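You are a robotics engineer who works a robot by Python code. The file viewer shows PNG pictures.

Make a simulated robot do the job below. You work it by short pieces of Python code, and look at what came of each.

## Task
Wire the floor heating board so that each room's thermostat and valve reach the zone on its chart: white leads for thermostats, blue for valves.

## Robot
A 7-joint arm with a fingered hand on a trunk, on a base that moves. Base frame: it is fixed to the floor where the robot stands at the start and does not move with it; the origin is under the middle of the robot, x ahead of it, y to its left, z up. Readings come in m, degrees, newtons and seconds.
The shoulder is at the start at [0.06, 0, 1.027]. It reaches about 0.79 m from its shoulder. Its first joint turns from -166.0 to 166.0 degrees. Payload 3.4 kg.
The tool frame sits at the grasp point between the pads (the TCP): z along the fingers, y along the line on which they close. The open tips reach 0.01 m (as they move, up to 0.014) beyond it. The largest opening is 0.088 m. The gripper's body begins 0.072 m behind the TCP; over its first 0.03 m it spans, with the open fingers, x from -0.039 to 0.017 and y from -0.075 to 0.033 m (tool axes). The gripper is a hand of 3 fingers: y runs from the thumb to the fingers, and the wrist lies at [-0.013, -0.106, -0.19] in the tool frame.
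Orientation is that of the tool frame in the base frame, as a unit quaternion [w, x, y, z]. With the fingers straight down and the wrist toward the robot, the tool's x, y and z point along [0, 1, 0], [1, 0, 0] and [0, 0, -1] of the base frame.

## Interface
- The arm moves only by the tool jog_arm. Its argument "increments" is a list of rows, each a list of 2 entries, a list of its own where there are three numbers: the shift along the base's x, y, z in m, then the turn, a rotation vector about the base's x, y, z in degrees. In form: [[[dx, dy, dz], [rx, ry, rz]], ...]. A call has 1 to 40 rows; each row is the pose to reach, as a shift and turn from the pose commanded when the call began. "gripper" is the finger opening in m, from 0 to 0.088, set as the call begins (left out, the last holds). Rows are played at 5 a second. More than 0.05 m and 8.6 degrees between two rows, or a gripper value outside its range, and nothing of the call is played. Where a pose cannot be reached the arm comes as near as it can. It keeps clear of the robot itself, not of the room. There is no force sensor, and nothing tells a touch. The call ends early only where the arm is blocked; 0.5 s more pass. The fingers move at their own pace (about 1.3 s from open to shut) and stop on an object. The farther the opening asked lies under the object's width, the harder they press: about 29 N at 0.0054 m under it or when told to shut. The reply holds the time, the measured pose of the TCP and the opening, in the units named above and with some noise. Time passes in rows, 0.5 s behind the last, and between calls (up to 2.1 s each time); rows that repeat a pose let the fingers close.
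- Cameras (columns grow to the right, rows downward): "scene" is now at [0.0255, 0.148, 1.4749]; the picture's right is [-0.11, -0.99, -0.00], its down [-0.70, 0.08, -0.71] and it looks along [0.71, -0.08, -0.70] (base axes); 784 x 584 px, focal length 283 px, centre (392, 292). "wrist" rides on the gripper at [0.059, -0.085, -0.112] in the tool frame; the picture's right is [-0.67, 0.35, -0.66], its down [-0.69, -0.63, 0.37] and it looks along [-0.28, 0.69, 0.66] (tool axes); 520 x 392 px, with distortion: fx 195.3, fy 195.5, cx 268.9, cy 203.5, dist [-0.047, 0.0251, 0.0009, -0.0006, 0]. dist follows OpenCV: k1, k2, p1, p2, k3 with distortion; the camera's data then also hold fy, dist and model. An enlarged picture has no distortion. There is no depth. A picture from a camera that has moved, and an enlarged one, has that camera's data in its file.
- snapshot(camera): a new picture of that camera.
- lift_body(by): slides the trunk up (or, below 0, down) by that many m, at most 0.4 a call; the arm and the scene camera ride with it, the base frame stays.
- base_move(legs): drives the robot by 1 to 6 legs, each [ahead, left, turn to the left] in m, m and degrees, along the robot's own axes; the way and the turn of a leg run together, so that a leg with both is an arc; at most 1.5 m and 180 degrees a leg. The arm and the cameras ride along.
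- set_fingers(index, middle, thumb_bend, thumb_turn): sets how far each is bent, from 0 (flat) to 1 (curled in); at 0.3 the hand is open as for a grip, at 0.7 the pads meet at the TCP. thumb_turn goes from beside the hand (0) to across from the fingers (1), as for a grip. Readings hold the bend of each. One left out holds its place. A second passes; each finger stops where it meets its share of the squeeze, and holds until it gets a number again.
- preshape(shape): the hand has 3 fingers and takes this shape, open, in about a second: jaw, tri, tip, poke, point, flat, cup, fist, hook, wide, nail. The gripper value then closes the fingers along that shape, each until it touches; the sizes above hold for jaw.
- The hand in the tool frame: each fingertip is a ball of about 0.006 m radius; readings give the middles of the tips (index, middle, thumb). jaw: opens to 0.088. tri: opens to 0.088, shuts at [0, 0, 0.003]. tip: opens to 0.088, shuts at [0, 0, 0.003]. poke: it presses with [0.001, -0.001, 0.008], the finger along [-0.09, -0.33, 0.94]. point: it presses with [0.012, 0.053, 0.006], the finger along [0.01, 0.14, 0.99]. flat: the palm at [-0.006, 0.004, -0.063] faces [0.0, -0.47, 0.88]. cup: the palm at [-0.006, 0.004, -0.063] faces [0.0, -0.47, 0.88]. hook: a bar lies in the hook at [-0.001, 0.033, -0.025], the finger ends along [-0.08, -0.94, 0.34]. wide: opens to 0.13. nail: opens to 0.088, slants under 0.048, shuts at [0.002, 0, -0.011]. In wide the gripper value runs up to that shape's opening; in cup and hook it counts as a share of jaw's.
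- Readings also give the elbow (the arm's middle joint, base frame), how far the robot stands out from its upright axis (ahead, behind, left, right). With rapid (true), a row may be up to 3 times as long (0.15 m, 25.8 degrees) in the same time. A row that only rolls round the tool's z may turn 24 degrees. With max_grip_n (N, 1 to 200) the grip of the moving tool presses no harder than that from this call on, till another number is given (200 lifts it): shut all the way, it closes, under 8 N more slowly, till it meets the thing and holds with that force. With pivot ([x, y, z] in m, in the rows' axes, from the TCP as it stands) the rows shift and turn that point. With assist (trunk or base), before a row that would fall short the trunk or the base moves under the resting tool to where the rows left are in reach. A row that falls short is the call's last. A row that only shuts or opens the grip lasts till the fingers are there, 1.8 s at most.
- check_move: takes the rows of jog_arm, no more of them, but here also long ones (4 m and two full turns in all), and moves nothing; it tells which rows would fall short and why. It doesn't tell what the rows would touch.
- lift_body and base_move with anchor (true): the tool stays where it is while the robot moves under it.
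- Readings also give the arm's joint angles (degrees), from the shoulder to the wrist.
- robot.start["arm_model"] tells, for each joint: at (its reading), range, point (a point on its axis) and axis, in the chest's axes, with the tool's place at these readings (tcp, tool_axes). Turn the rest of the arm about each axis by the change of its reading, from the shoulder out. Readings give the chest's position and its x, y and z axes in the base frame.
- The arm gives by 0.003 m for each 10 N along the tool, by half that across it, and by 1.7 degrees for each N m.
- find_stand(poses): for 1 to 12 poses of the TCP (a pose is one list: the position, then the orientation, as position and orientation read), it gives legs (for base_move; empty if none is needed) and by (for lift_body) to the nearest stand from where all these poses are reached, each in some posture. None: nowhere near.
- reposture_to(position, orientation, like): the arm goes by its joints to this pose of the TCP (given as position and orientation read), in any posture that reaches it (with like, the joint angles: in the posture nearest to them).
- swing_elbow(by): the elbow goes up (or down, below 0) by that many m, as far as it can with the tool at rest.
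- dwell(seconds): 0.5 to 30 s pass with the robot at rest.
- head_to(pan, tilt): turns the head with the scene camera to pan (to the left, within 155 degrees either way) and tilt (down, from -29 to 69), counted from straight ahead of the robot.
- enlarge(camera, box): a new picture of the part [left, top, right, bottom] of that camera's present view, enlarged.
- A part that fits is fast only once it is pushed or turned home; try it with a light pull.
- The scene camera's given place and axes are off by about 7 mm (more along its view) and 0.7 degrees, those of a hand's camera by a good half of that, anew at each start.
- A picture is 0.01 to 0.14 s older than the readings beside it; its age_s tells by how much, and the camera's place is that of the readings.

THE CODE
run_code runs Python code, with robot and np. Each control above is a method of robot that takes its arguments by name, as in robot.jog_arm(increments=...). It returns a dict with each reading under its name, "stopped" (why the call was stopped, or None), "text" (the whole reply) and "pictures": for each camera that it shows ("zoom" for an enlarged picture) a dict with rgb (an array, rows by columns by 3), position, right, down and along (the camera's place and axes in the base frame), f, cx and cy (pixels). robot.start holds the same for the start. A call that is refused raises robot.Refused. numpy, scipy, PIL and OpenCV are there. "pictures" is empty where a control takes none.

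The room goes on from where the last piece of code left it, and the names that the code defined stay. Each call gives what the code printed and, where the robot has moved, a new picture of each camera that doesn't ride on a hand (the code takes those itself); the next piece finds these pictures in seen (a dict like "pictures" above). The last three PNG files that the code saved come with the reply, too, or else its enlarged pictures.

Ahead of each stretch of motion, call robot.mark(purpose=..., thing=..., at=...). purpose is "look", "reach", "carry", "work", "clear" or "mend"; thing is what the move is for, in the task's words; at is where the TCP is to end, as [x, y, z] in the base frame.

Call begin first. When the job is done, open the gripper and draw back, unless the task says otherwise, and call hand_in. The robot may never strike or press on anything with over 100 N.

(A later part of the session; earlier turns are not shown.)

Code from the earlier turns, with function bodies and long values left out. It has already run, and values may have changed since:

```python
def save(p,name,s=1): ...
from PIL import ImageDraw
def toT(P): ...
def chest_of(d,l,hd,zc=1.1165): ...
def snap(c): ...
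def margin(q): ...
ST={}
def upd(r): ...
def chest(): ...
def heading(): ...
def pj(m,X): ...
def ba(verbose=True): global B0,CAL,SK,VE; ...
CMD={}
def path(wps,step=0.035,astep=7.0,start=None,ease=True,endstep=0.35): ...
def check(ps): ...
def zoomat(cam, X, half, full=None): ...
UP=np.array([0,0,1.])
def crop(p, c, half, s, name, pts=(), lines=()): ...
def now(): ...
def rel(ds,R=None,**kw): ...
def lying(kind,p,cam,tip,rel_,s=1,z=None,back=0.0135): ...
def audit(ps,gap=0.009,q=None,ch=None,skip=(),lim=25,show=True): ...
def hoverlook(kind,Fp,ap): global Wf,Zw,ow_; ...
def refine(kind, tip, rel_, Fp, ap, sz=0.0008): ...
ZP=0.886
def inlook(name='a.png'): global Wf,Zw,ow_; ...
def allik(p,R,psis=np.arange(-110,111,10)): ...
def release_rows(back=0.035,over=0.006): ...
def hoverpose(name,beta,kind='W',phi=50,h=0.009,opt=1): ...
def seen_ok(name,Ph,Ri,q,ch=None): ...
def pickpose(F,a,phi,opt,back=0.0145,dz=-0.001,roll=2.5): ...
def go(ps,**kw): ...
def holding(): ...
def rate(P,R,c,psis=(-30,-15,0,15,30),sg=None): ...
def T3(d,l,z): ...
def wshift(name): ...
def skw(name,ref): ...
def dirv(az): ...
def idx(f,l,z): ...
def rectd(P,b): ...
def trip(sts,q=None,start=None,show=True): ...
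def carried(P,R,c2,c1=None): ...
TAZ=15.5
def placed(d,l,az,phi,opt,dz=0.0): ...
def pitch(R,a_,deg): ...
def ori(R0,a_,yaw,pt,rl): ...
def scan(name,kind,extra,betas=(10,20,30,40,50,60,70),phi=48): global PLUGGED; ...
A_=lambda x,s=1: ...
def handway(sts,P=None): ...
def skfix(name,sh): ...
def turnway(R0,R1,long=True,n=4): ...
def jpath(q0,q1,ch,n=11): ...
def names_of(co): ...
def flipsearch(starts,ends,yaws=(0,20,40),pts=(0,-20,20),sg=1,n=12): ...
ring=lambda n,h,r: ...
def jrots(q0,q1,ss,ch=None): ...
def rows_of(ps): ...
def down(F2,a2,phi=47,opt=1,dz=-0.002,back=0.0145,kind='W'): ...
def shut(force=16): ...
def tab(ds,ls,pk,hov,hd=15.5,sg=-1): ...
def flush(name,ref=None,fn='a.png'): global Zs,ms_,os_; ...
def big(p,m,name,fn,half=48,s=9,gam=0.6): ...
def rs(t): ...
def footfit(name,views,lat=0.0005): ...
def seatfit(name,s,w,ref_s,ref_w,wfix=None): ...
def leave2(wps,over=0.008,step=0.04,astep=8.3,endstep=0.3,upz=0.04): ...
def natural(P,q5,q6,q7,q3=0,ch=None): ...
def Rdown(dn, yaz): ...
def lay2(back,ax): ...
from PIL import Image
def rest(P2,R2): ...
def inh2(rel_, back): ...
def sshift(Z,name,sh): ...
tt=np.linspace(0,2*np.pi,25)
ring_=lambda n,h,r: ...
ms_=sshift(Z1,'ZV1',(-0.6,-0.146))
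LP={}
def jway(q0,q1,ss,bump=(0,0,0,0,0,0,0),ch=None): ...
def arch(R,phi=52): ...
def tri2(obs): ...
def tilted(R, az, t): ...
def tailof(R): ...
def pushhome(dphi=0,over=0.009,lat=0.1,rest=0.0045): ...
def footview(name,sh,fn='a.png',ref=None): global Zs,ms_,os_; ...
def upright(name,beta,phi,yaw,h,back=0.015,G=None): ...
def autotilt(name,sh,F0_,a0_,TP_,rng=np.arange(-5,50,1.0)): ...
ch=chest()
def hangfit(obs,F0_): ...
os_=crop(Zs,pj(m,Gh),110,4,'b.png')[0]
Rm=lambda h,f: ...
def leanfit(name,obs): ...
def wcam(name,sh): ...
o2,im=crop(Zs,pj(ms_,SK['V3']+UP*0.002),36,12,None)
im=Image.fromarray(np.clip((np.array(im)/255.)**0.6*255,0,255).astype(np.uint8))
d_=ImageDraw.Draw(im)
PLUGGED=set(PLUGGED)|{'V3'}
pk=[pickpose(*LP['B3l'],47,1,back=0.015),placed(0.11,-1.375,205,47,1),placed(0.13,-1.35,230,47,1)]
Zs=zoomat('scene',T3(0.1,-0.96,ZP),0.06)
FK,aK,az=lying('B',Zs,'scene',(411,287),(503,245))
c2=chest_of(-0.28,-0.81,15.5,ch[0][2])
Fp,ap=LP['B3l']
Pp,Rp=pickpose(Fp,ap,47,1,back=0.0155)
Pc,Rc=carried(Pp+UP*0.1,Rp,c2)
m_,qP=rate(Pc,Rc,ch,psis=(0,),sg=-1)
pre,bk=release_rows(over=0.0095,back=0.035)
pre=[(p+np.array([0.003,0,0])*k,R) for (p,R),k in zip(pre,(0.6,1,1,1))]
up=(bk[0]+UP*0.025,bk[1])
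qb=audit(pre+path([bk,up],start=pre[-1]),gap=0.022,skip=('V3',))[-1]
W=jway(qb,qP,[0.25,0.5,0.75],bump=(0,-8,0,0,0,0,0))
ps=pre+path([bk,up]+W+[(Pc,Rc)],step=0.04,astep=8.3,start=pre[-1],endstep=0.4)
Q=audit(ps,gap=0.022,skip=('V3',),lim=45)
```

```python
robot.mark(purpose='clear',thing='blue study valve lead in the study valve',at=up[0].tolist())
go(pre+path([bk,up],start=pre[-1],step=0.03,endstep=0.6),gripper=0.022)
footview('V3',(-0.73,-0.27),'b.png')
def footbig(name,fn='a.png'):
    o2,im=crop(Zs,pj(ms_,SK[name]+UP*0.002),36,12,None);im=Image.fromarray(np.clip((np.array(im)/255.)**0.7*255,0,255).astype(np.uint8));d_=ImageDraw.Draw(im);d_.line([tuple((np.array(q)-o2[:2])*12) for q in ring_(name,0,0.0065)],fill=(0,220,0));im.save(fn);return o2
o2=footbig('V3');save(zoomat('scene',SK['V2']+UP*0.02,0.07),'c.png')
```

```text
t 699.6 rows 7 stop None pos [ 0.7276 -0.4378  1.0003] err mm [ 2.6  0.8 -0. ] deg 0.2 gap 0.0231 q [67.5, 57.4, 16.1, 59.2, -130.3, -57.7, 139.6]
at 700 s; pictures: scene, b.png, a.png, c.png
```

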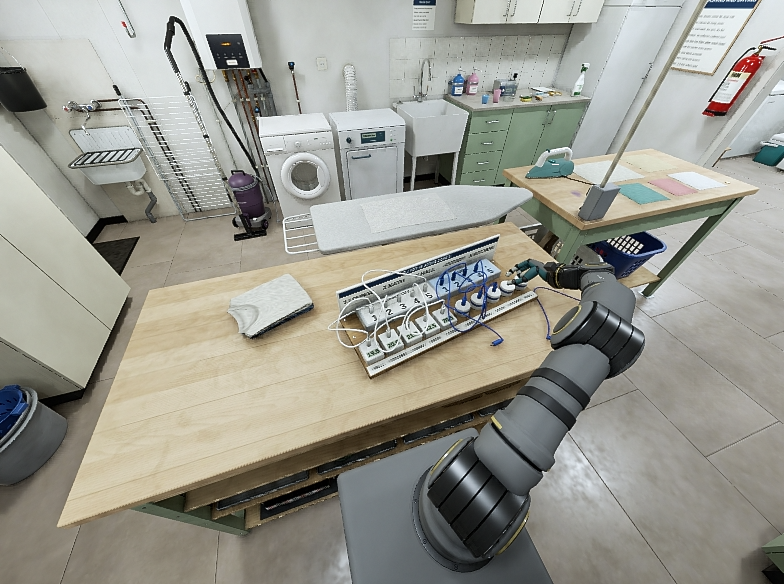

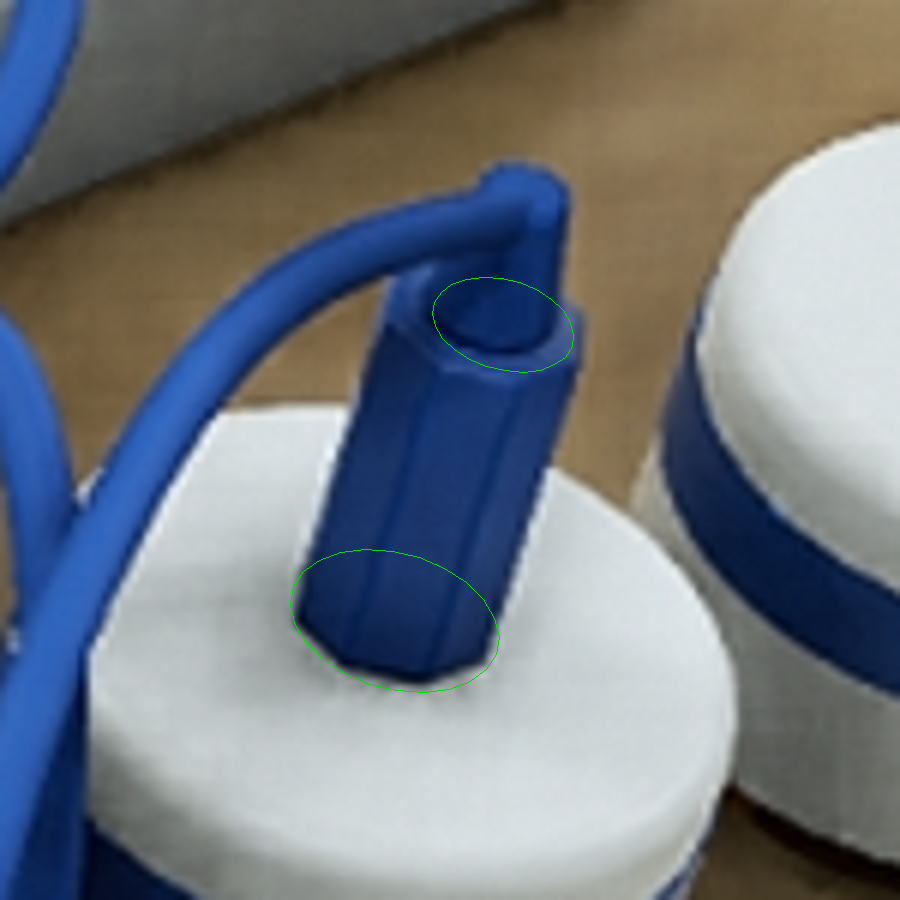

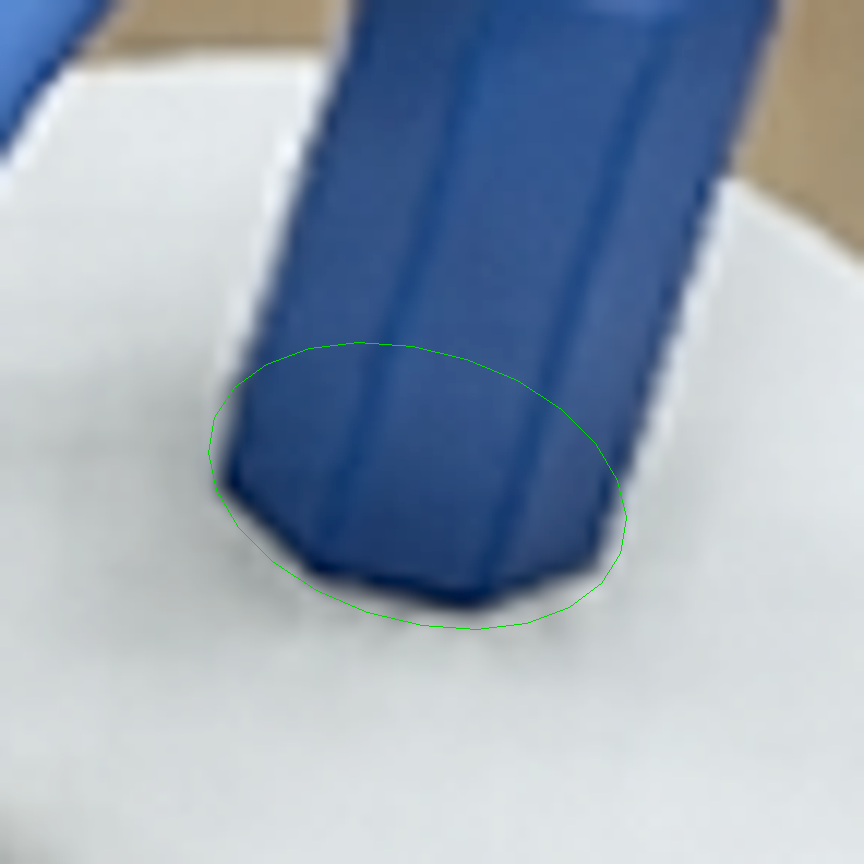

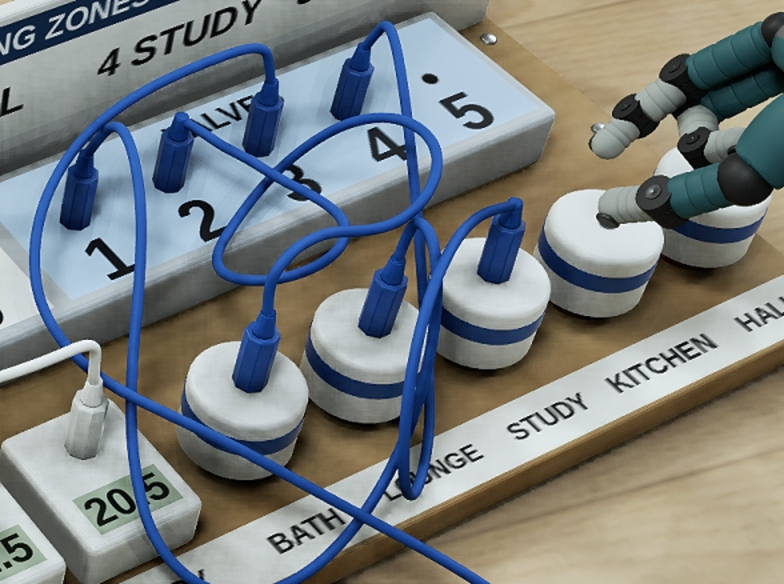

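```python
footfit('V3',[(ms_,o2,[(222,485),(312,572),(470,612),(596,570)])],0.0003)
msV3,osV3=ms_,os_
Zs=zoomat('scene',SK['V2']+UP*0.02,0.07);ms_=sshift(Zs,'V2',(-0.73,-0.27));oV2=footbig('V2','a.png');oV1=footbig('V1','b.png')
Wf=snap('wrist');Zw=zoomat('wrist',SK['V3']+UP*0.015,0.04,Wf);mW=wcam('V3',(-0.88,-0.96))
ow_=crop(Zw,pj(mW,SK['V3']+UP*0.015),150,3,'c.png',lines=[[pj(mW,SK['V3']+[r*np.cos(x),r*np.sin(x),h]) for x in tt] for h,r in((0,0.0065),(0.0263,0.0043))])[0]
```

```text
V3 foot mm 0.50 lateral [0.11 0.16] [ 0.4  0.5 -1.6 -1.9  0.4  1.   0.8  0.9  0.7  0.2]
at 700 s; pictures: a.png, b.png, c.png
```

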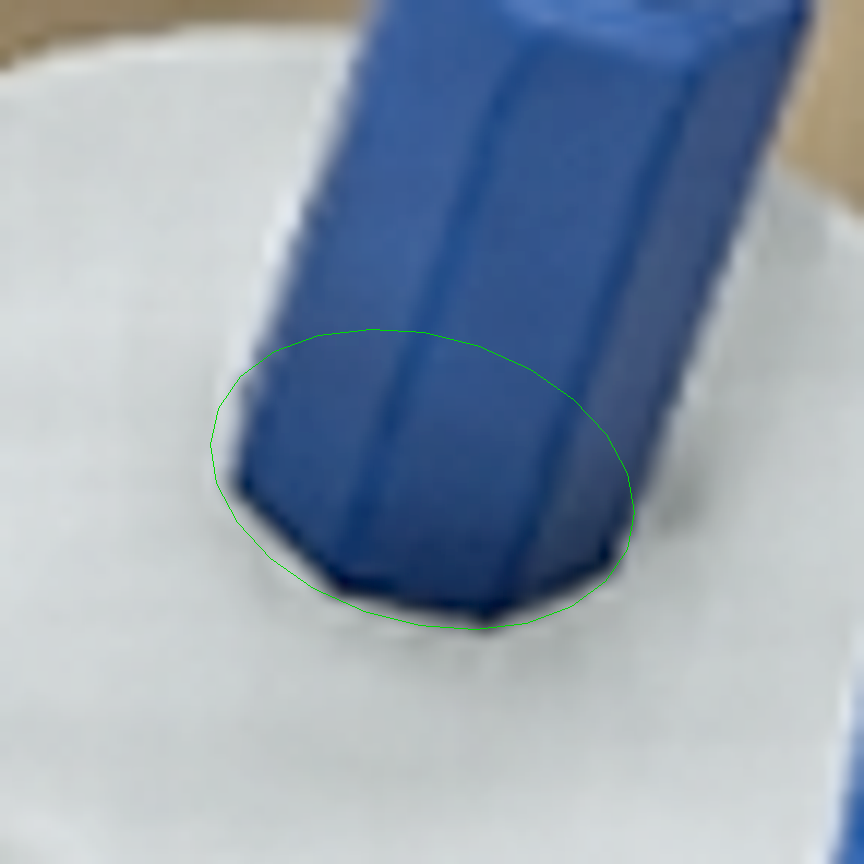

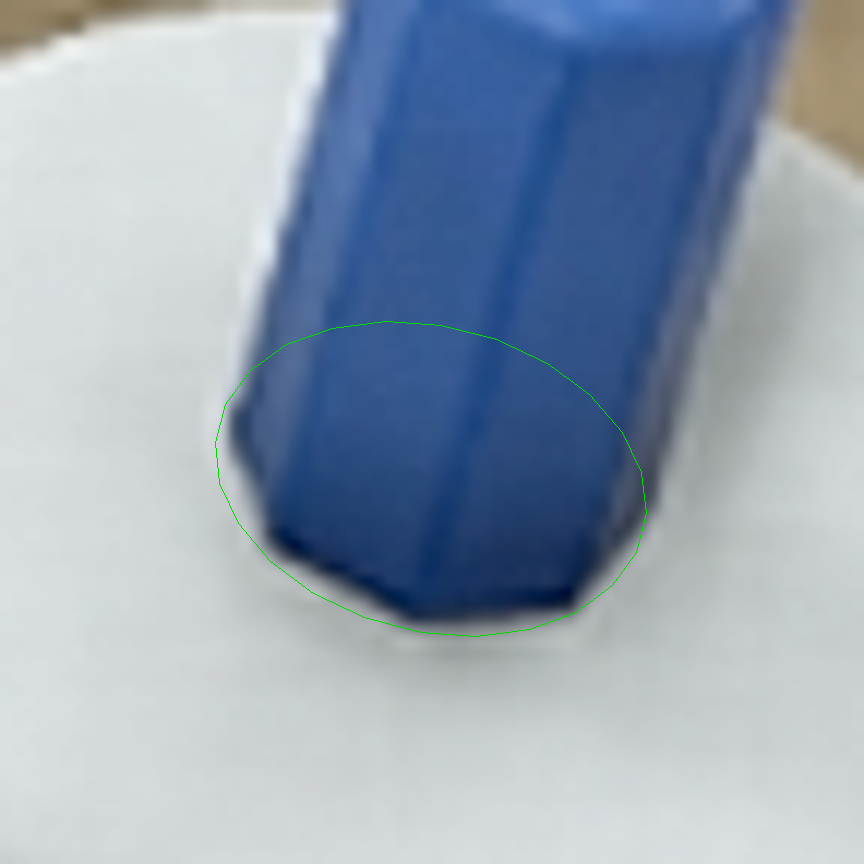

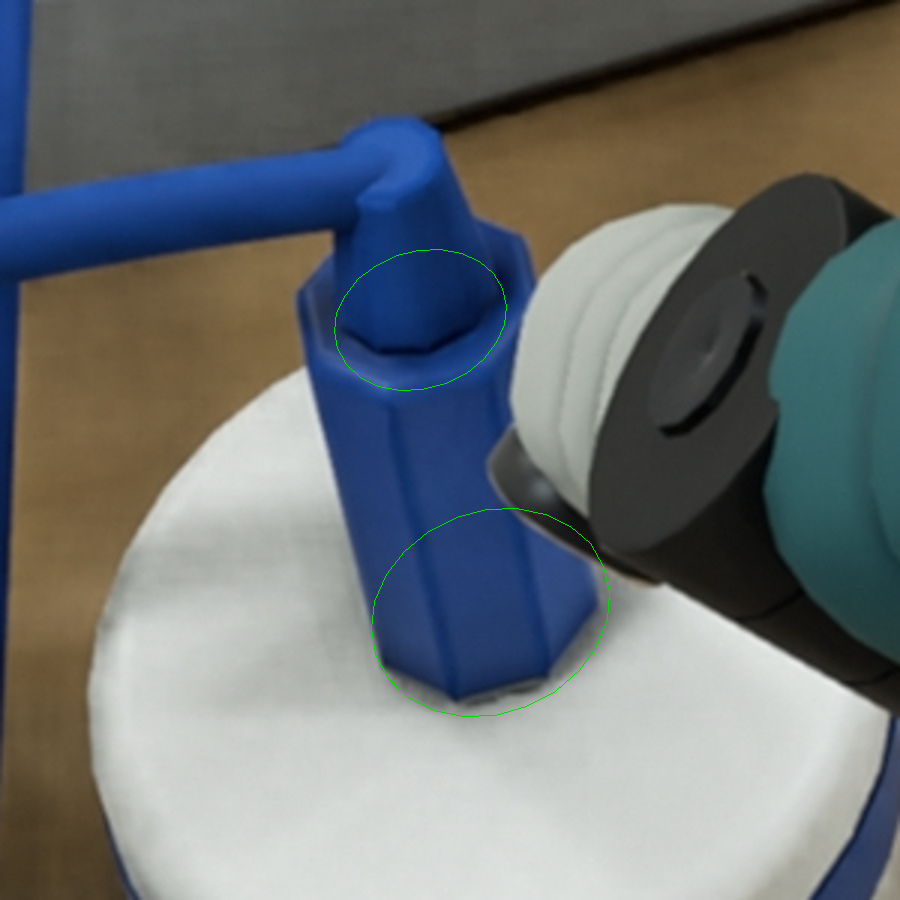

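```python
R=CMD['R'];Pq=np.array([0.7338,-0.4119,0.9372+0.0165+0.0018]);z=R[:,2]
robot.mark(purpose='mend',thing='blue study valve lead in the study valve socket',at=Pq.tolist())
go(path([(Pq-z*0.018,R),(Pq,R)],step=0.022,endstep=0.3));inlook('a.png')
r=rel([(0,0,0)]*3,gripper=0.0,max_grip_n=200);holding()
r=rel([(-0.0004,0,-0.002),(-0.001,0,-0.005),(-0.0016,0,-0.008),(-0.002,0,-0.0105),(-0.002,0,-0.0105)]);holding()
footview('V3',(-0.73,-0.27),'b.png');o2=footbig('V3','c.png')
```

```text
t 700.9 rows 4 stop None pos [ 0.7369 -0.4115  0.9556] err mm [3.1 0.4 0.1] deg 0.3 gap 0.0231 q [67.0, 60.0, 19.2, 64.1, -129.3, -50.7, 134.6]
t 702.5 rows 3 stop None pos [ 0.7373 -0.4093  0.9563] err mm [3.5 2.6 0.8] deg 0.2 gap 0.0056 q [66.9, 60.0, 19.2, 64.4, -129.2, -50.5, 134.5]
tips apart 0.0177 [0.0008 0.0071 0.0028] [ 0.0002 -0.0106  0.003 ]
t 703.8 rows 5 stop None pos [ 0.7373 -0.4086  0.9524] err mm [5.5 3.3 7.4] deg 0.7 gap 0.0061 q [67.1, 60.5, 19.4, 64.4, -128.5, -50.4, 133.4]
tips apart 0.0165 [0.0008 0.0071 0.0028] [ 0.0011 -0.0094  0.0015]
at 704 s; pictures: scene, a.png, b.png, c.png
```

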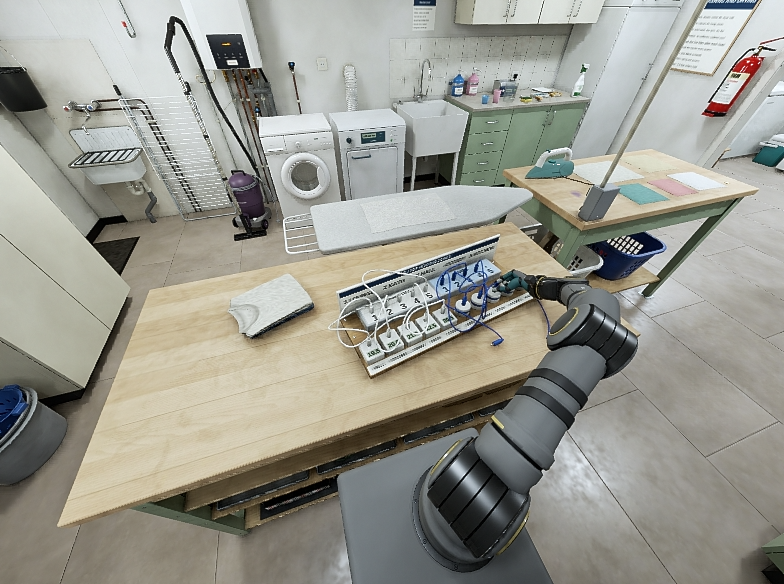

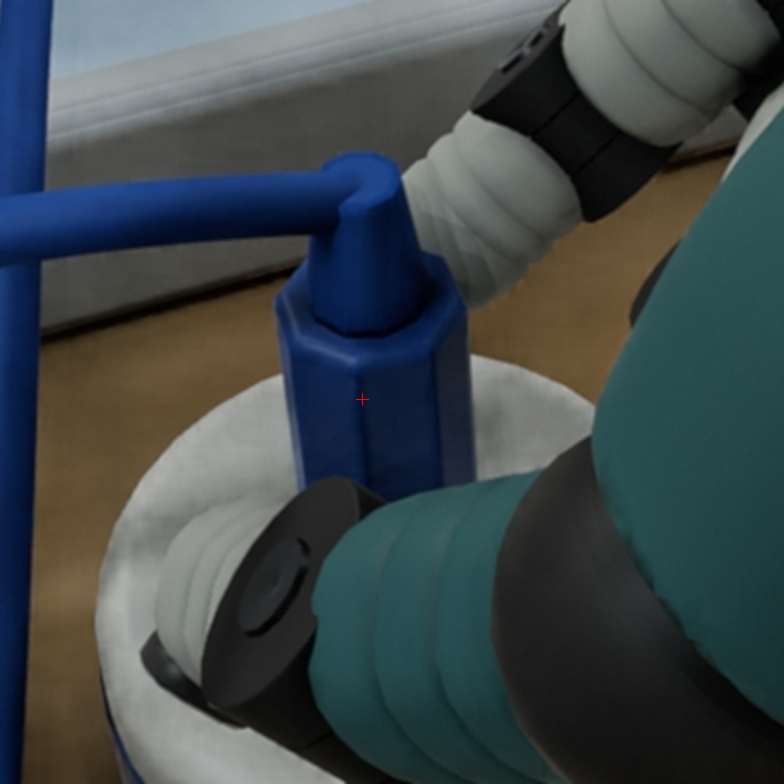

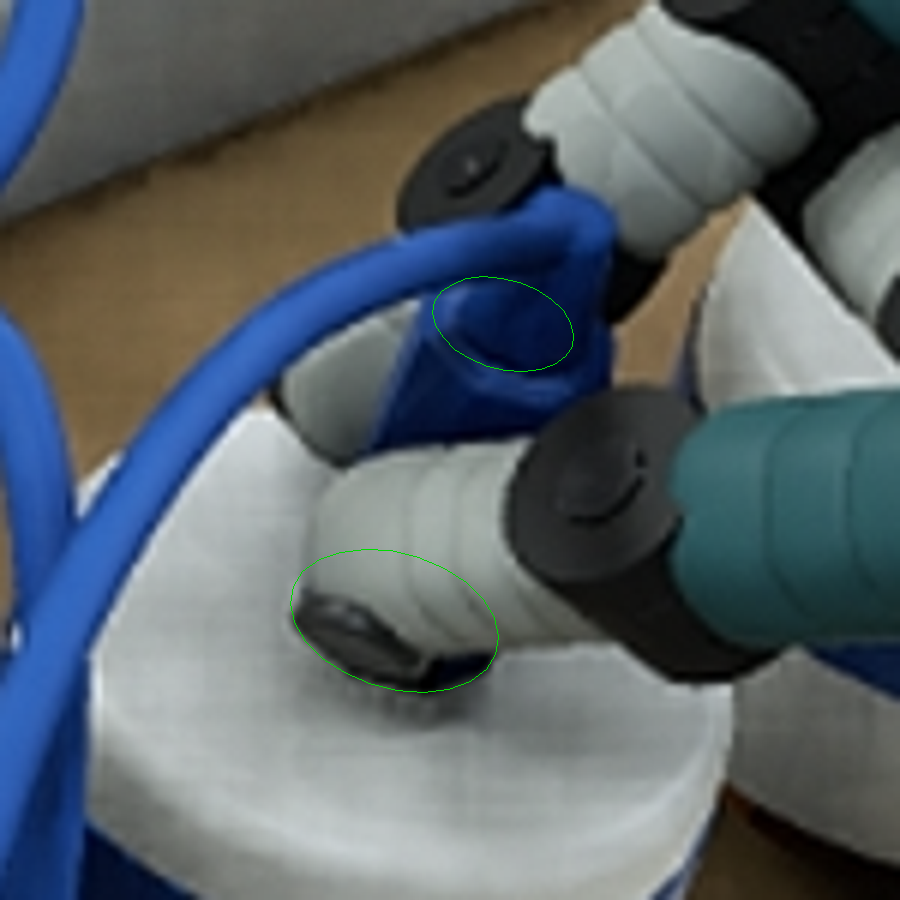

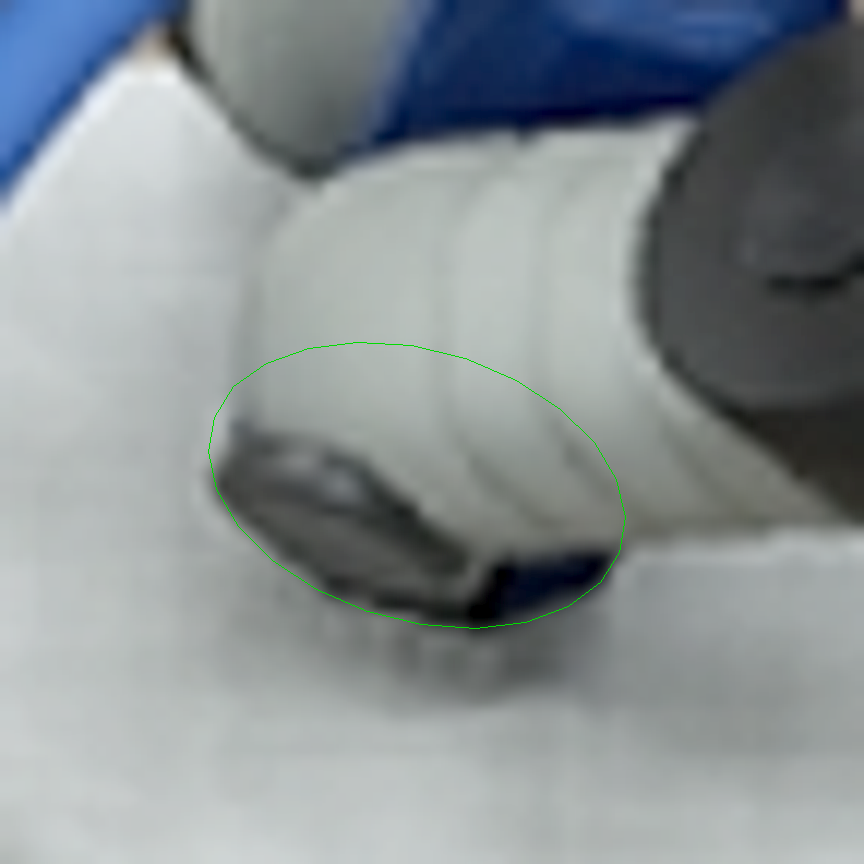

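```python
pre,bk=release_rows(over=0.009,back=0.035);pre=[(p+np.array([0.003,0.0015,0])*k,R) for (p,R),k in zip(pre,(0.6,1,1,1))];up=(bk[0]+UP*0.025,bk[1])
robot.mark(purpose='clear',thing='blue study valve lead in the study valve',at=up[0].tolist())
go(pre+path([bk,up],start=pre[-1],step=0.03,endstep=0.6),gripper=0.022)
footview('V3',(-0.73,-0.27),'b.png');o2=footbig('V3','a.png')
Wf=snap('wrist');Zw=zoomat('wrist',SK['V3']+UP*0.015,0.04,Wf);mW=wcam('V3',(-0.88,-0.96))
ow_=crop(Zw,pj(mW,SK['V3']+UP*0.015),150,3,'c.png',lines=[[pj(mW,SK['V3']+[r*np.cos(x),r*np.sin(x),h]) for x in tt] for h,r in((0,0.0065),(0.0263,0.0043))])[0]
```

```text
t 706.3 rows 7 stop None pos [ 0.7268 -0.4382  1.0034] err mm [ 1.5 -0.1  0.1] deg 0.2 gap 0.0214 q [67.1, 56.8, 15.4, 59.2, -129.8, -58.1, 139.8]
at 706 s; pictures: scene, b.png, a.png, c.png
```

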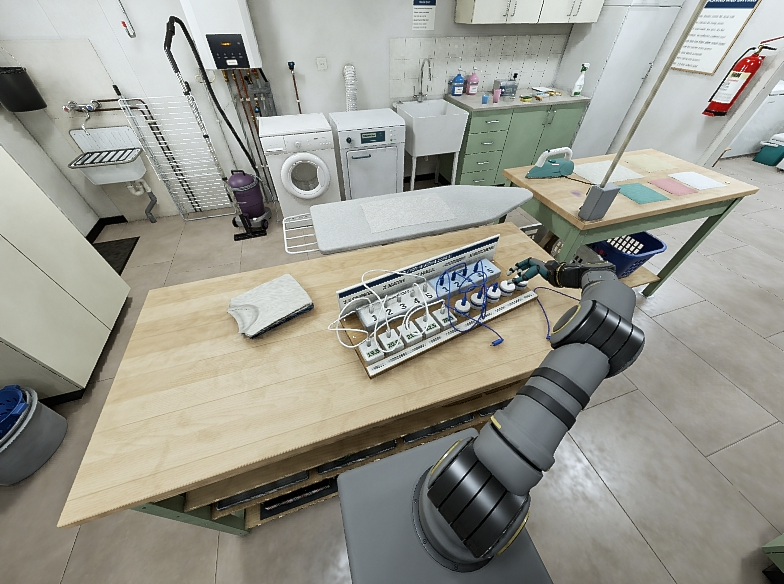

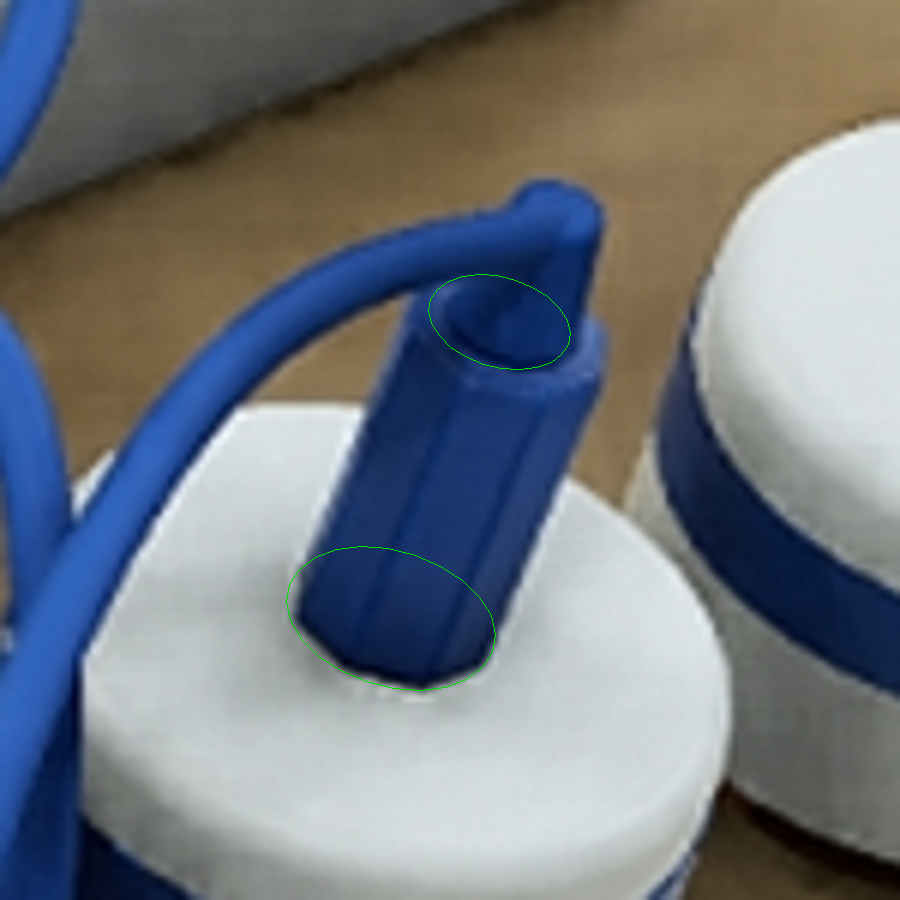

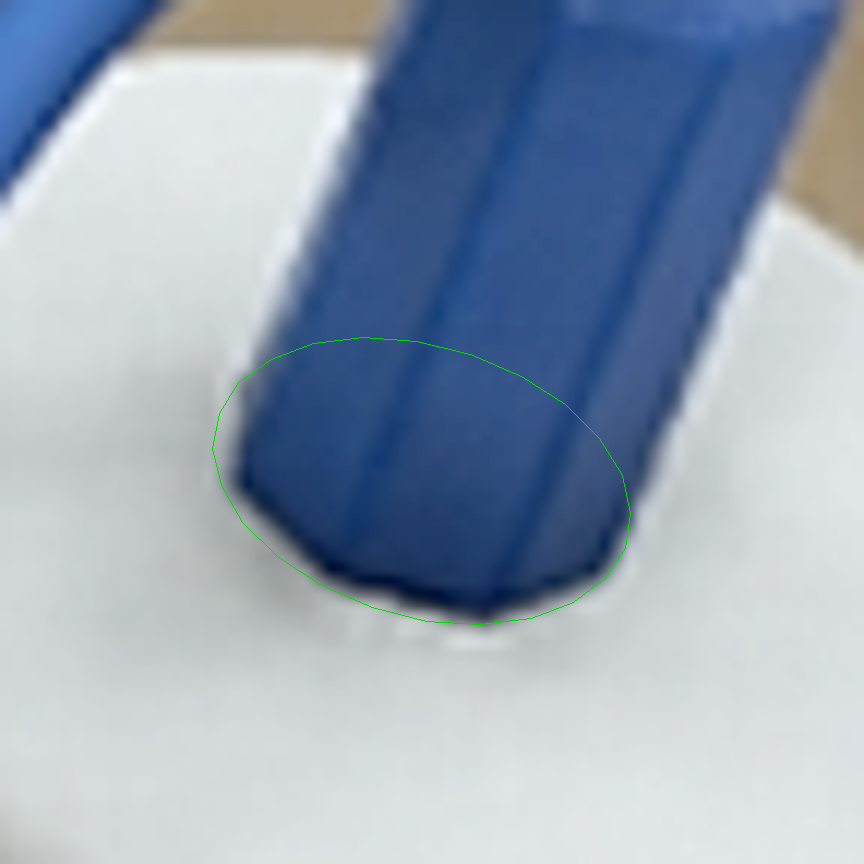

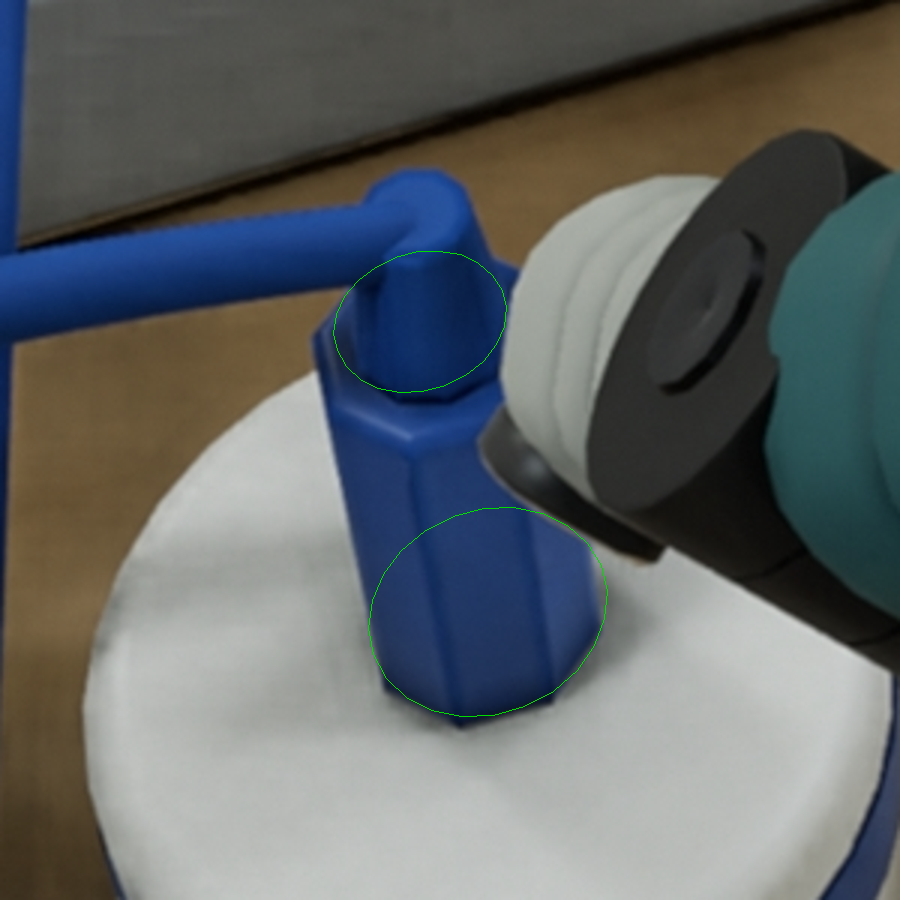

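```python
qb=np.array(ST['joint angles']);Rs=jrots(qb,qP,[0.25,0.5,0.75])
W=[(T3(0.235,-1.09,1.06),Rs[0]),(T3(0.2,-1.1,1.08),Rs[1]),(T3(0.14,-1.08,1.05),Rs[2]),(Pc,Rc)]
ps=path(W,step=0.04,astep=8.3,endstep=0.4);Q=audit(ps,gap=0.022,lim=60);print(np.round(Q[::2]));print(check(ps))
```

```text
rows 17 end q [ 38.   9.  -5. 135.  28. -22. -74.] err 0.0000 margin 12 max dq 16 min|q6| 21 {'plugV3': (39.0, 'tip', 0)}
[[  65.   55.   11.   62. -122.  -58.  133.]
 [  65.   49.   10.   69. -109.  -55.  112.]
 [  69.   47.   13.   76.  -96.  -54.   88.]
 [  71.   37.   15.   90.  -82.  -46.   63.]
 [  72.   29.   15.  104.  -61.  -44.   34.]
 [  67.   20.   12.  116.  -43.  -36.   10.]
 [  58.   14.    6.  126.  -19.  -32.  -19.]
 [  48.    9.    1.  131.    3.  -22.  -46.]
 [  38.    9.   -5.  135.   28.  -22.  -74.]]
every row is in reach
fingertips at the last pose, as now bent (base frame): [[0.589, -0.439, 0.988], [0.567, -0.415, 1.023], [0.554, -0.439, 0.986]]
at 706 s; pictures: scene
```

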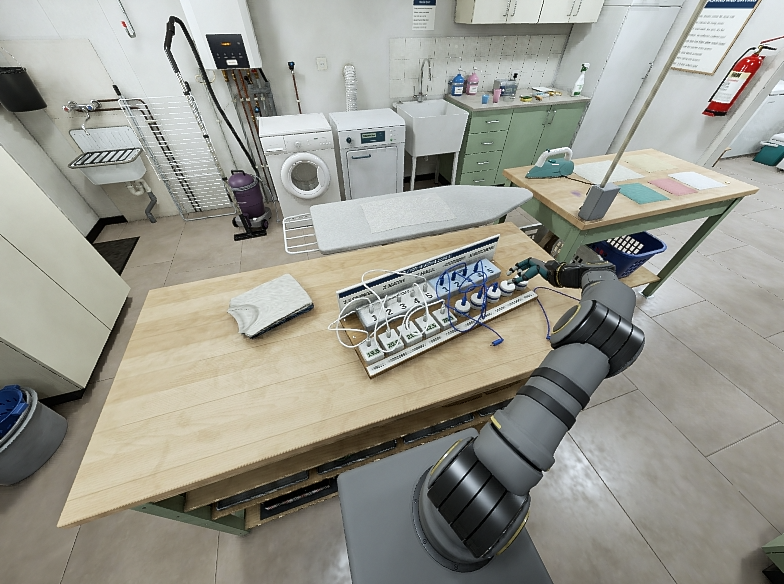

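```python
robot.mark(purpose='reach',thing='blue lead for the kitchen valve, near plug',at=Pp.tolist())
go(ps)
Zs=zoomat('scene',Fp,0.06);save(Zs,'b.png')
lg=trip([(-0.28,-0.81,15.5)]);r=upd(robot.base_move(legs=lg));print(r['stopped'],toT(chest()[0]),heading());ch=chest();now()
hoverlook('B',Fp,ap);Z1=zoomat('scene',Fp,0.06);save(Z1,'c.png')
```

```text
t 710.9 rows 17 stop None pos [ 0.5719 -0.4359  0.9885] err mm [ 1.3  1.5 -0.9] deg 0.2 gap 0.0213 q [62.0, 9.3, 19.7, 134.7, 33.8, -22.8, -81.8]
[[-0.009, -0.119, 0.043]] {'table1': 0.061, 'table2': 0.918, 'cupboard': 0.881, 'pole': 0.841}
None [-0.2806 -0.8088] 15.456633786340849
at 712 s; pictures: scene, b.png, a.png, c.png
```

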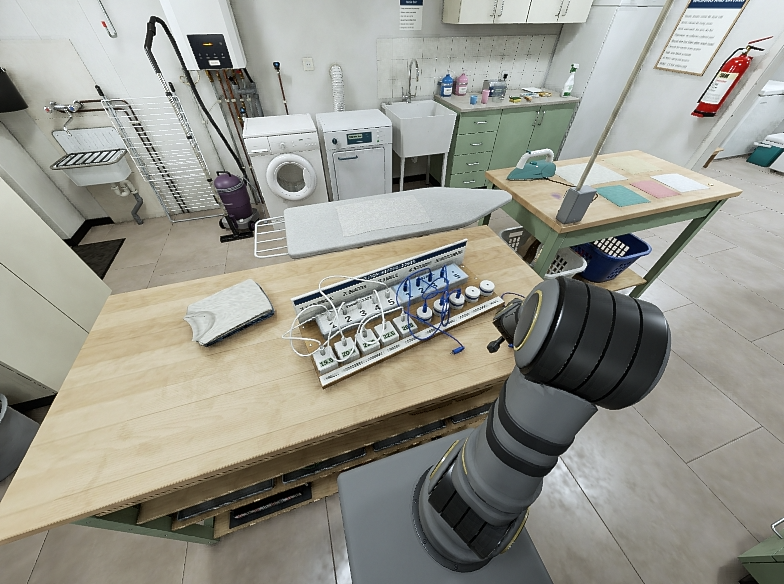

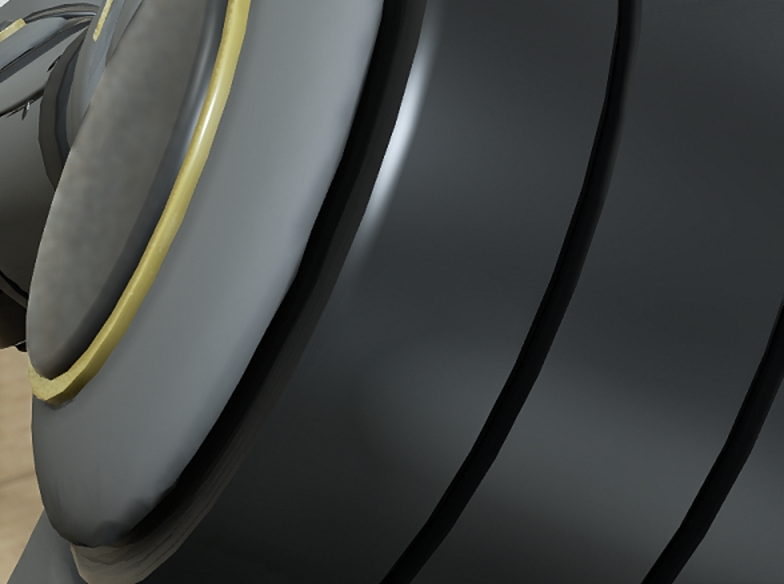

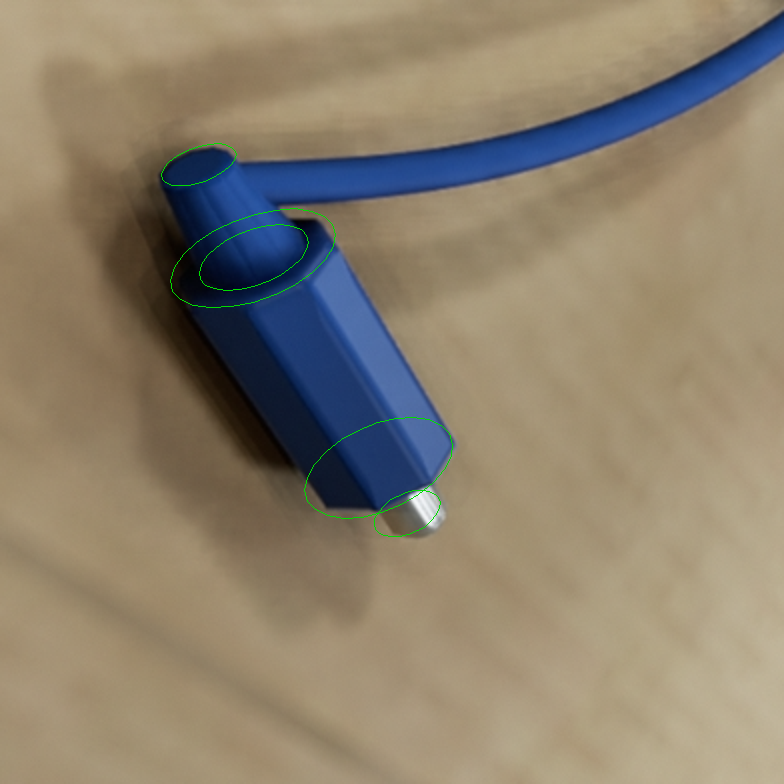

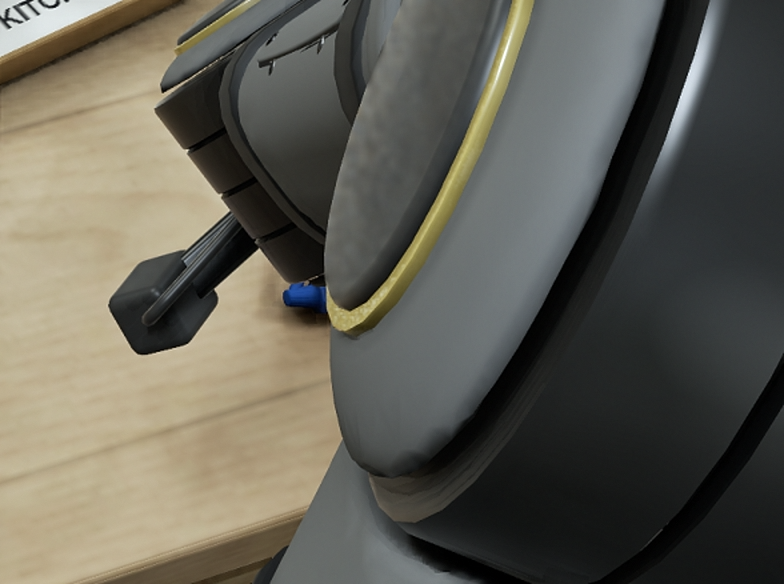

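```python
F2,a2=refine('B',(413,509),(199,164),Fp,ap)
Pp,Rp=pickpose(F2,a2,47,1,back=0.0155,dz=-0.002)
ps=path([(Pp+UP*0.02,Rp),(Pp,Rp)],step=0.025,endstep=0.2);audit(ps,gap=0.022);go(ps);inlook('a.png')
```

```text
shift mm [0.4252 0.1601 0.23  ] daz 0.8 res [-0.3 -0.1  0.2  0.1  0.4  0.1  0.3  0.5]
rows 6 end q [ 61.  32.  18. 132.  19. -42. -73.] err 0.0000 margin 12 max dq 5 min|q6| 26 {'table': (-2.0, 'tip', 5)}
t 714.0 rows 6 stop None pos [ 0.5945 -0.5532  0.8898] err mm [-0.1 -0.3  3.2] deg 0.1 gap 0.0213 q [61.7, 31.3, 18.5, 133.0, 19.2, -41.9, -72.6]
at 714 s; pictures: scene, a.png
```

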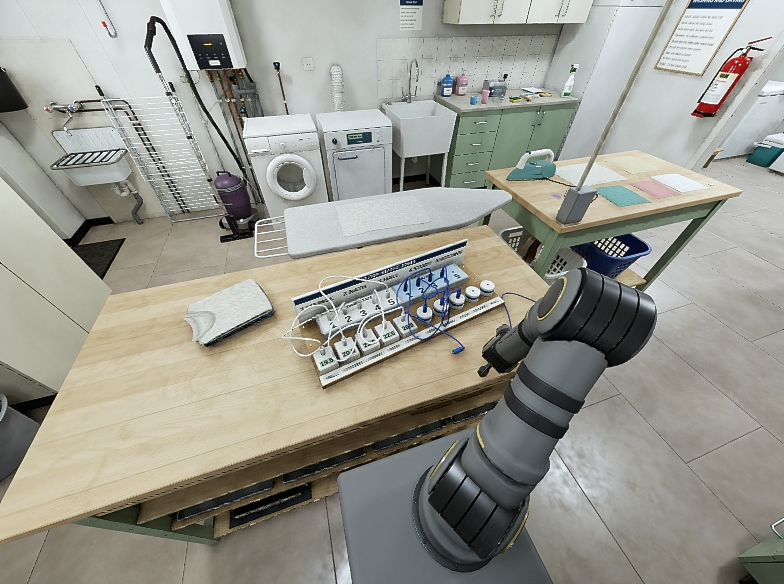

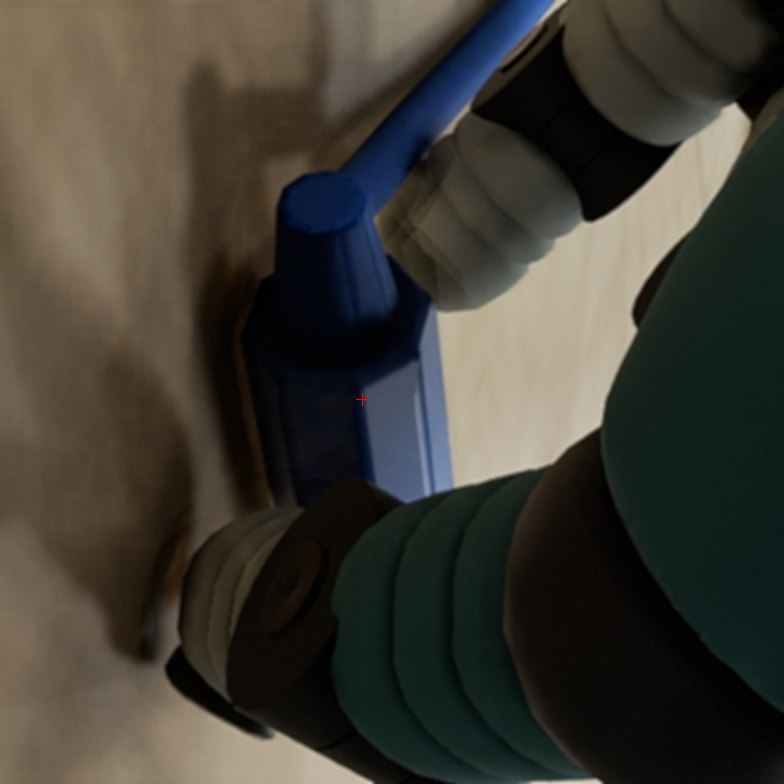

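```python
r=rel([(0,0,-0.0016)]*3,gripper=0.0,max_grip_n=13);inlook('a.png')
if holding():
    robot.mark(purpose='carry',thing='blue lead for the kitchen valve, to zone 5',at=hoverpose('ZV5',40,'B',48)[0].tolist())
    rel([(0,0,0.004),(0,0,0.012),(0,0,0.022)]);inlook('b.png');holding()
q0=np.array(ST['joint angles'])
for sg in(1,-1):
  for b in(35,45):
    Ph,Ri=hoverpose('ZV5',b,'B',48,h=0.012);m_,q_=rate(Ph,Ri,ch,psis=(0,15),sg=sg);print(sg,b,round(m_),np.round(q_));seen_ok('ZV5',Ph,Ri,q_)
    print([(np.round(toT(p),2).tolist(),round(float(p[2]),2)) for p,R,q in jpath(q0,q_,ch,6)])
```

```text
t 715.5 rows 3 stop None pos [ 0.5958 -0.553   0.8899] err mm [ 1.2 -0.1  4.9] deg 0.7 gap 0.0025 q [62.8, 31.8, 19.7, 132.8, 19.1, -42.6, -73.1]
tips apart 0.0194 [0.0004 0.0103 0.0051] [-0.0019 -0.0091  0.002 ]
t 716.7 rows 3 stop None pos [ 0.5935 -0.554   0.9055] err mm [-1.1 -1.1 -1.5] deg 0.2 gap 0.0002 q [63.0, 27.3, 19.8, 133.9, 20.6, -38.8, -73.6]
tips apart 0.0206 [0.0001 0.0112 0.0045] [ 0.0003 -0.0094  0.0028]
1 35 63 [ 39.  55.   0.  69.  82.  32. -42.]
vis [(np.float64(16.3), 'tip'), (np.float64(8.8), 'tip'), (np.float64(13.0), 'finger')]
[([0.07, -1.15], 0.91), ([0.1, -1.16], 0.88), ([0.15, -1.16], 0.87), ([0.22, -1.15], 0.88), ([0.29, -1.13], 0.91), ([0.36, -1.1], 0.97)]
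1 45 54 [ 41.  62.   0.  56.  71.  44. -37.]
vis [(np.float64(16.2), 'tip'), (np.float64(8.6), 'tip'), (np.float64(13.7), 'finger')]
[([0.07, -1.15], 0.91), ([0.11, -1.16], 0.88), ([0.17, -1.17], 0.87), ([0.23, -1.16], 0.88), ([0.3, -1.14], 0.92), ([0.36, -1.1], 0.97)]
-1 35 34 [ 39.  55.   0.  69. -98. -32. 138.]
vis [(np.float64(16.3), 'tip'), (np.float64(8.8), 'tip'), (np.float64(13.0), 'finger')]
[([0.07, -1.15], 0.91), ([0.17, -1.16], 0.93), ([0.25, -1.14], 0.96), ([0.3, -1.12], 0.97), ([0.33, -1.1], 0.97), ([0.36, -1.1], 0.97)]
-1 45 29 [  41.   62.    0.   56. -109.  -44.  143.]
vis [(np.float64(16.2), 'tip'), (np.float64(8.6), 'tip'), (np.float64(13.7), 'finger')]
[([0.07, -1.15], 0.91), ([0.18, -1.17], 0.94), ([0.27, -1.16], 0.98), ([0.32, -1.13], 1.0), ([0.35, -1.11], 0.99), ([0.36, -1.1], 0.97)]
at 717 s; pictures: scene, a.png, b.png
```

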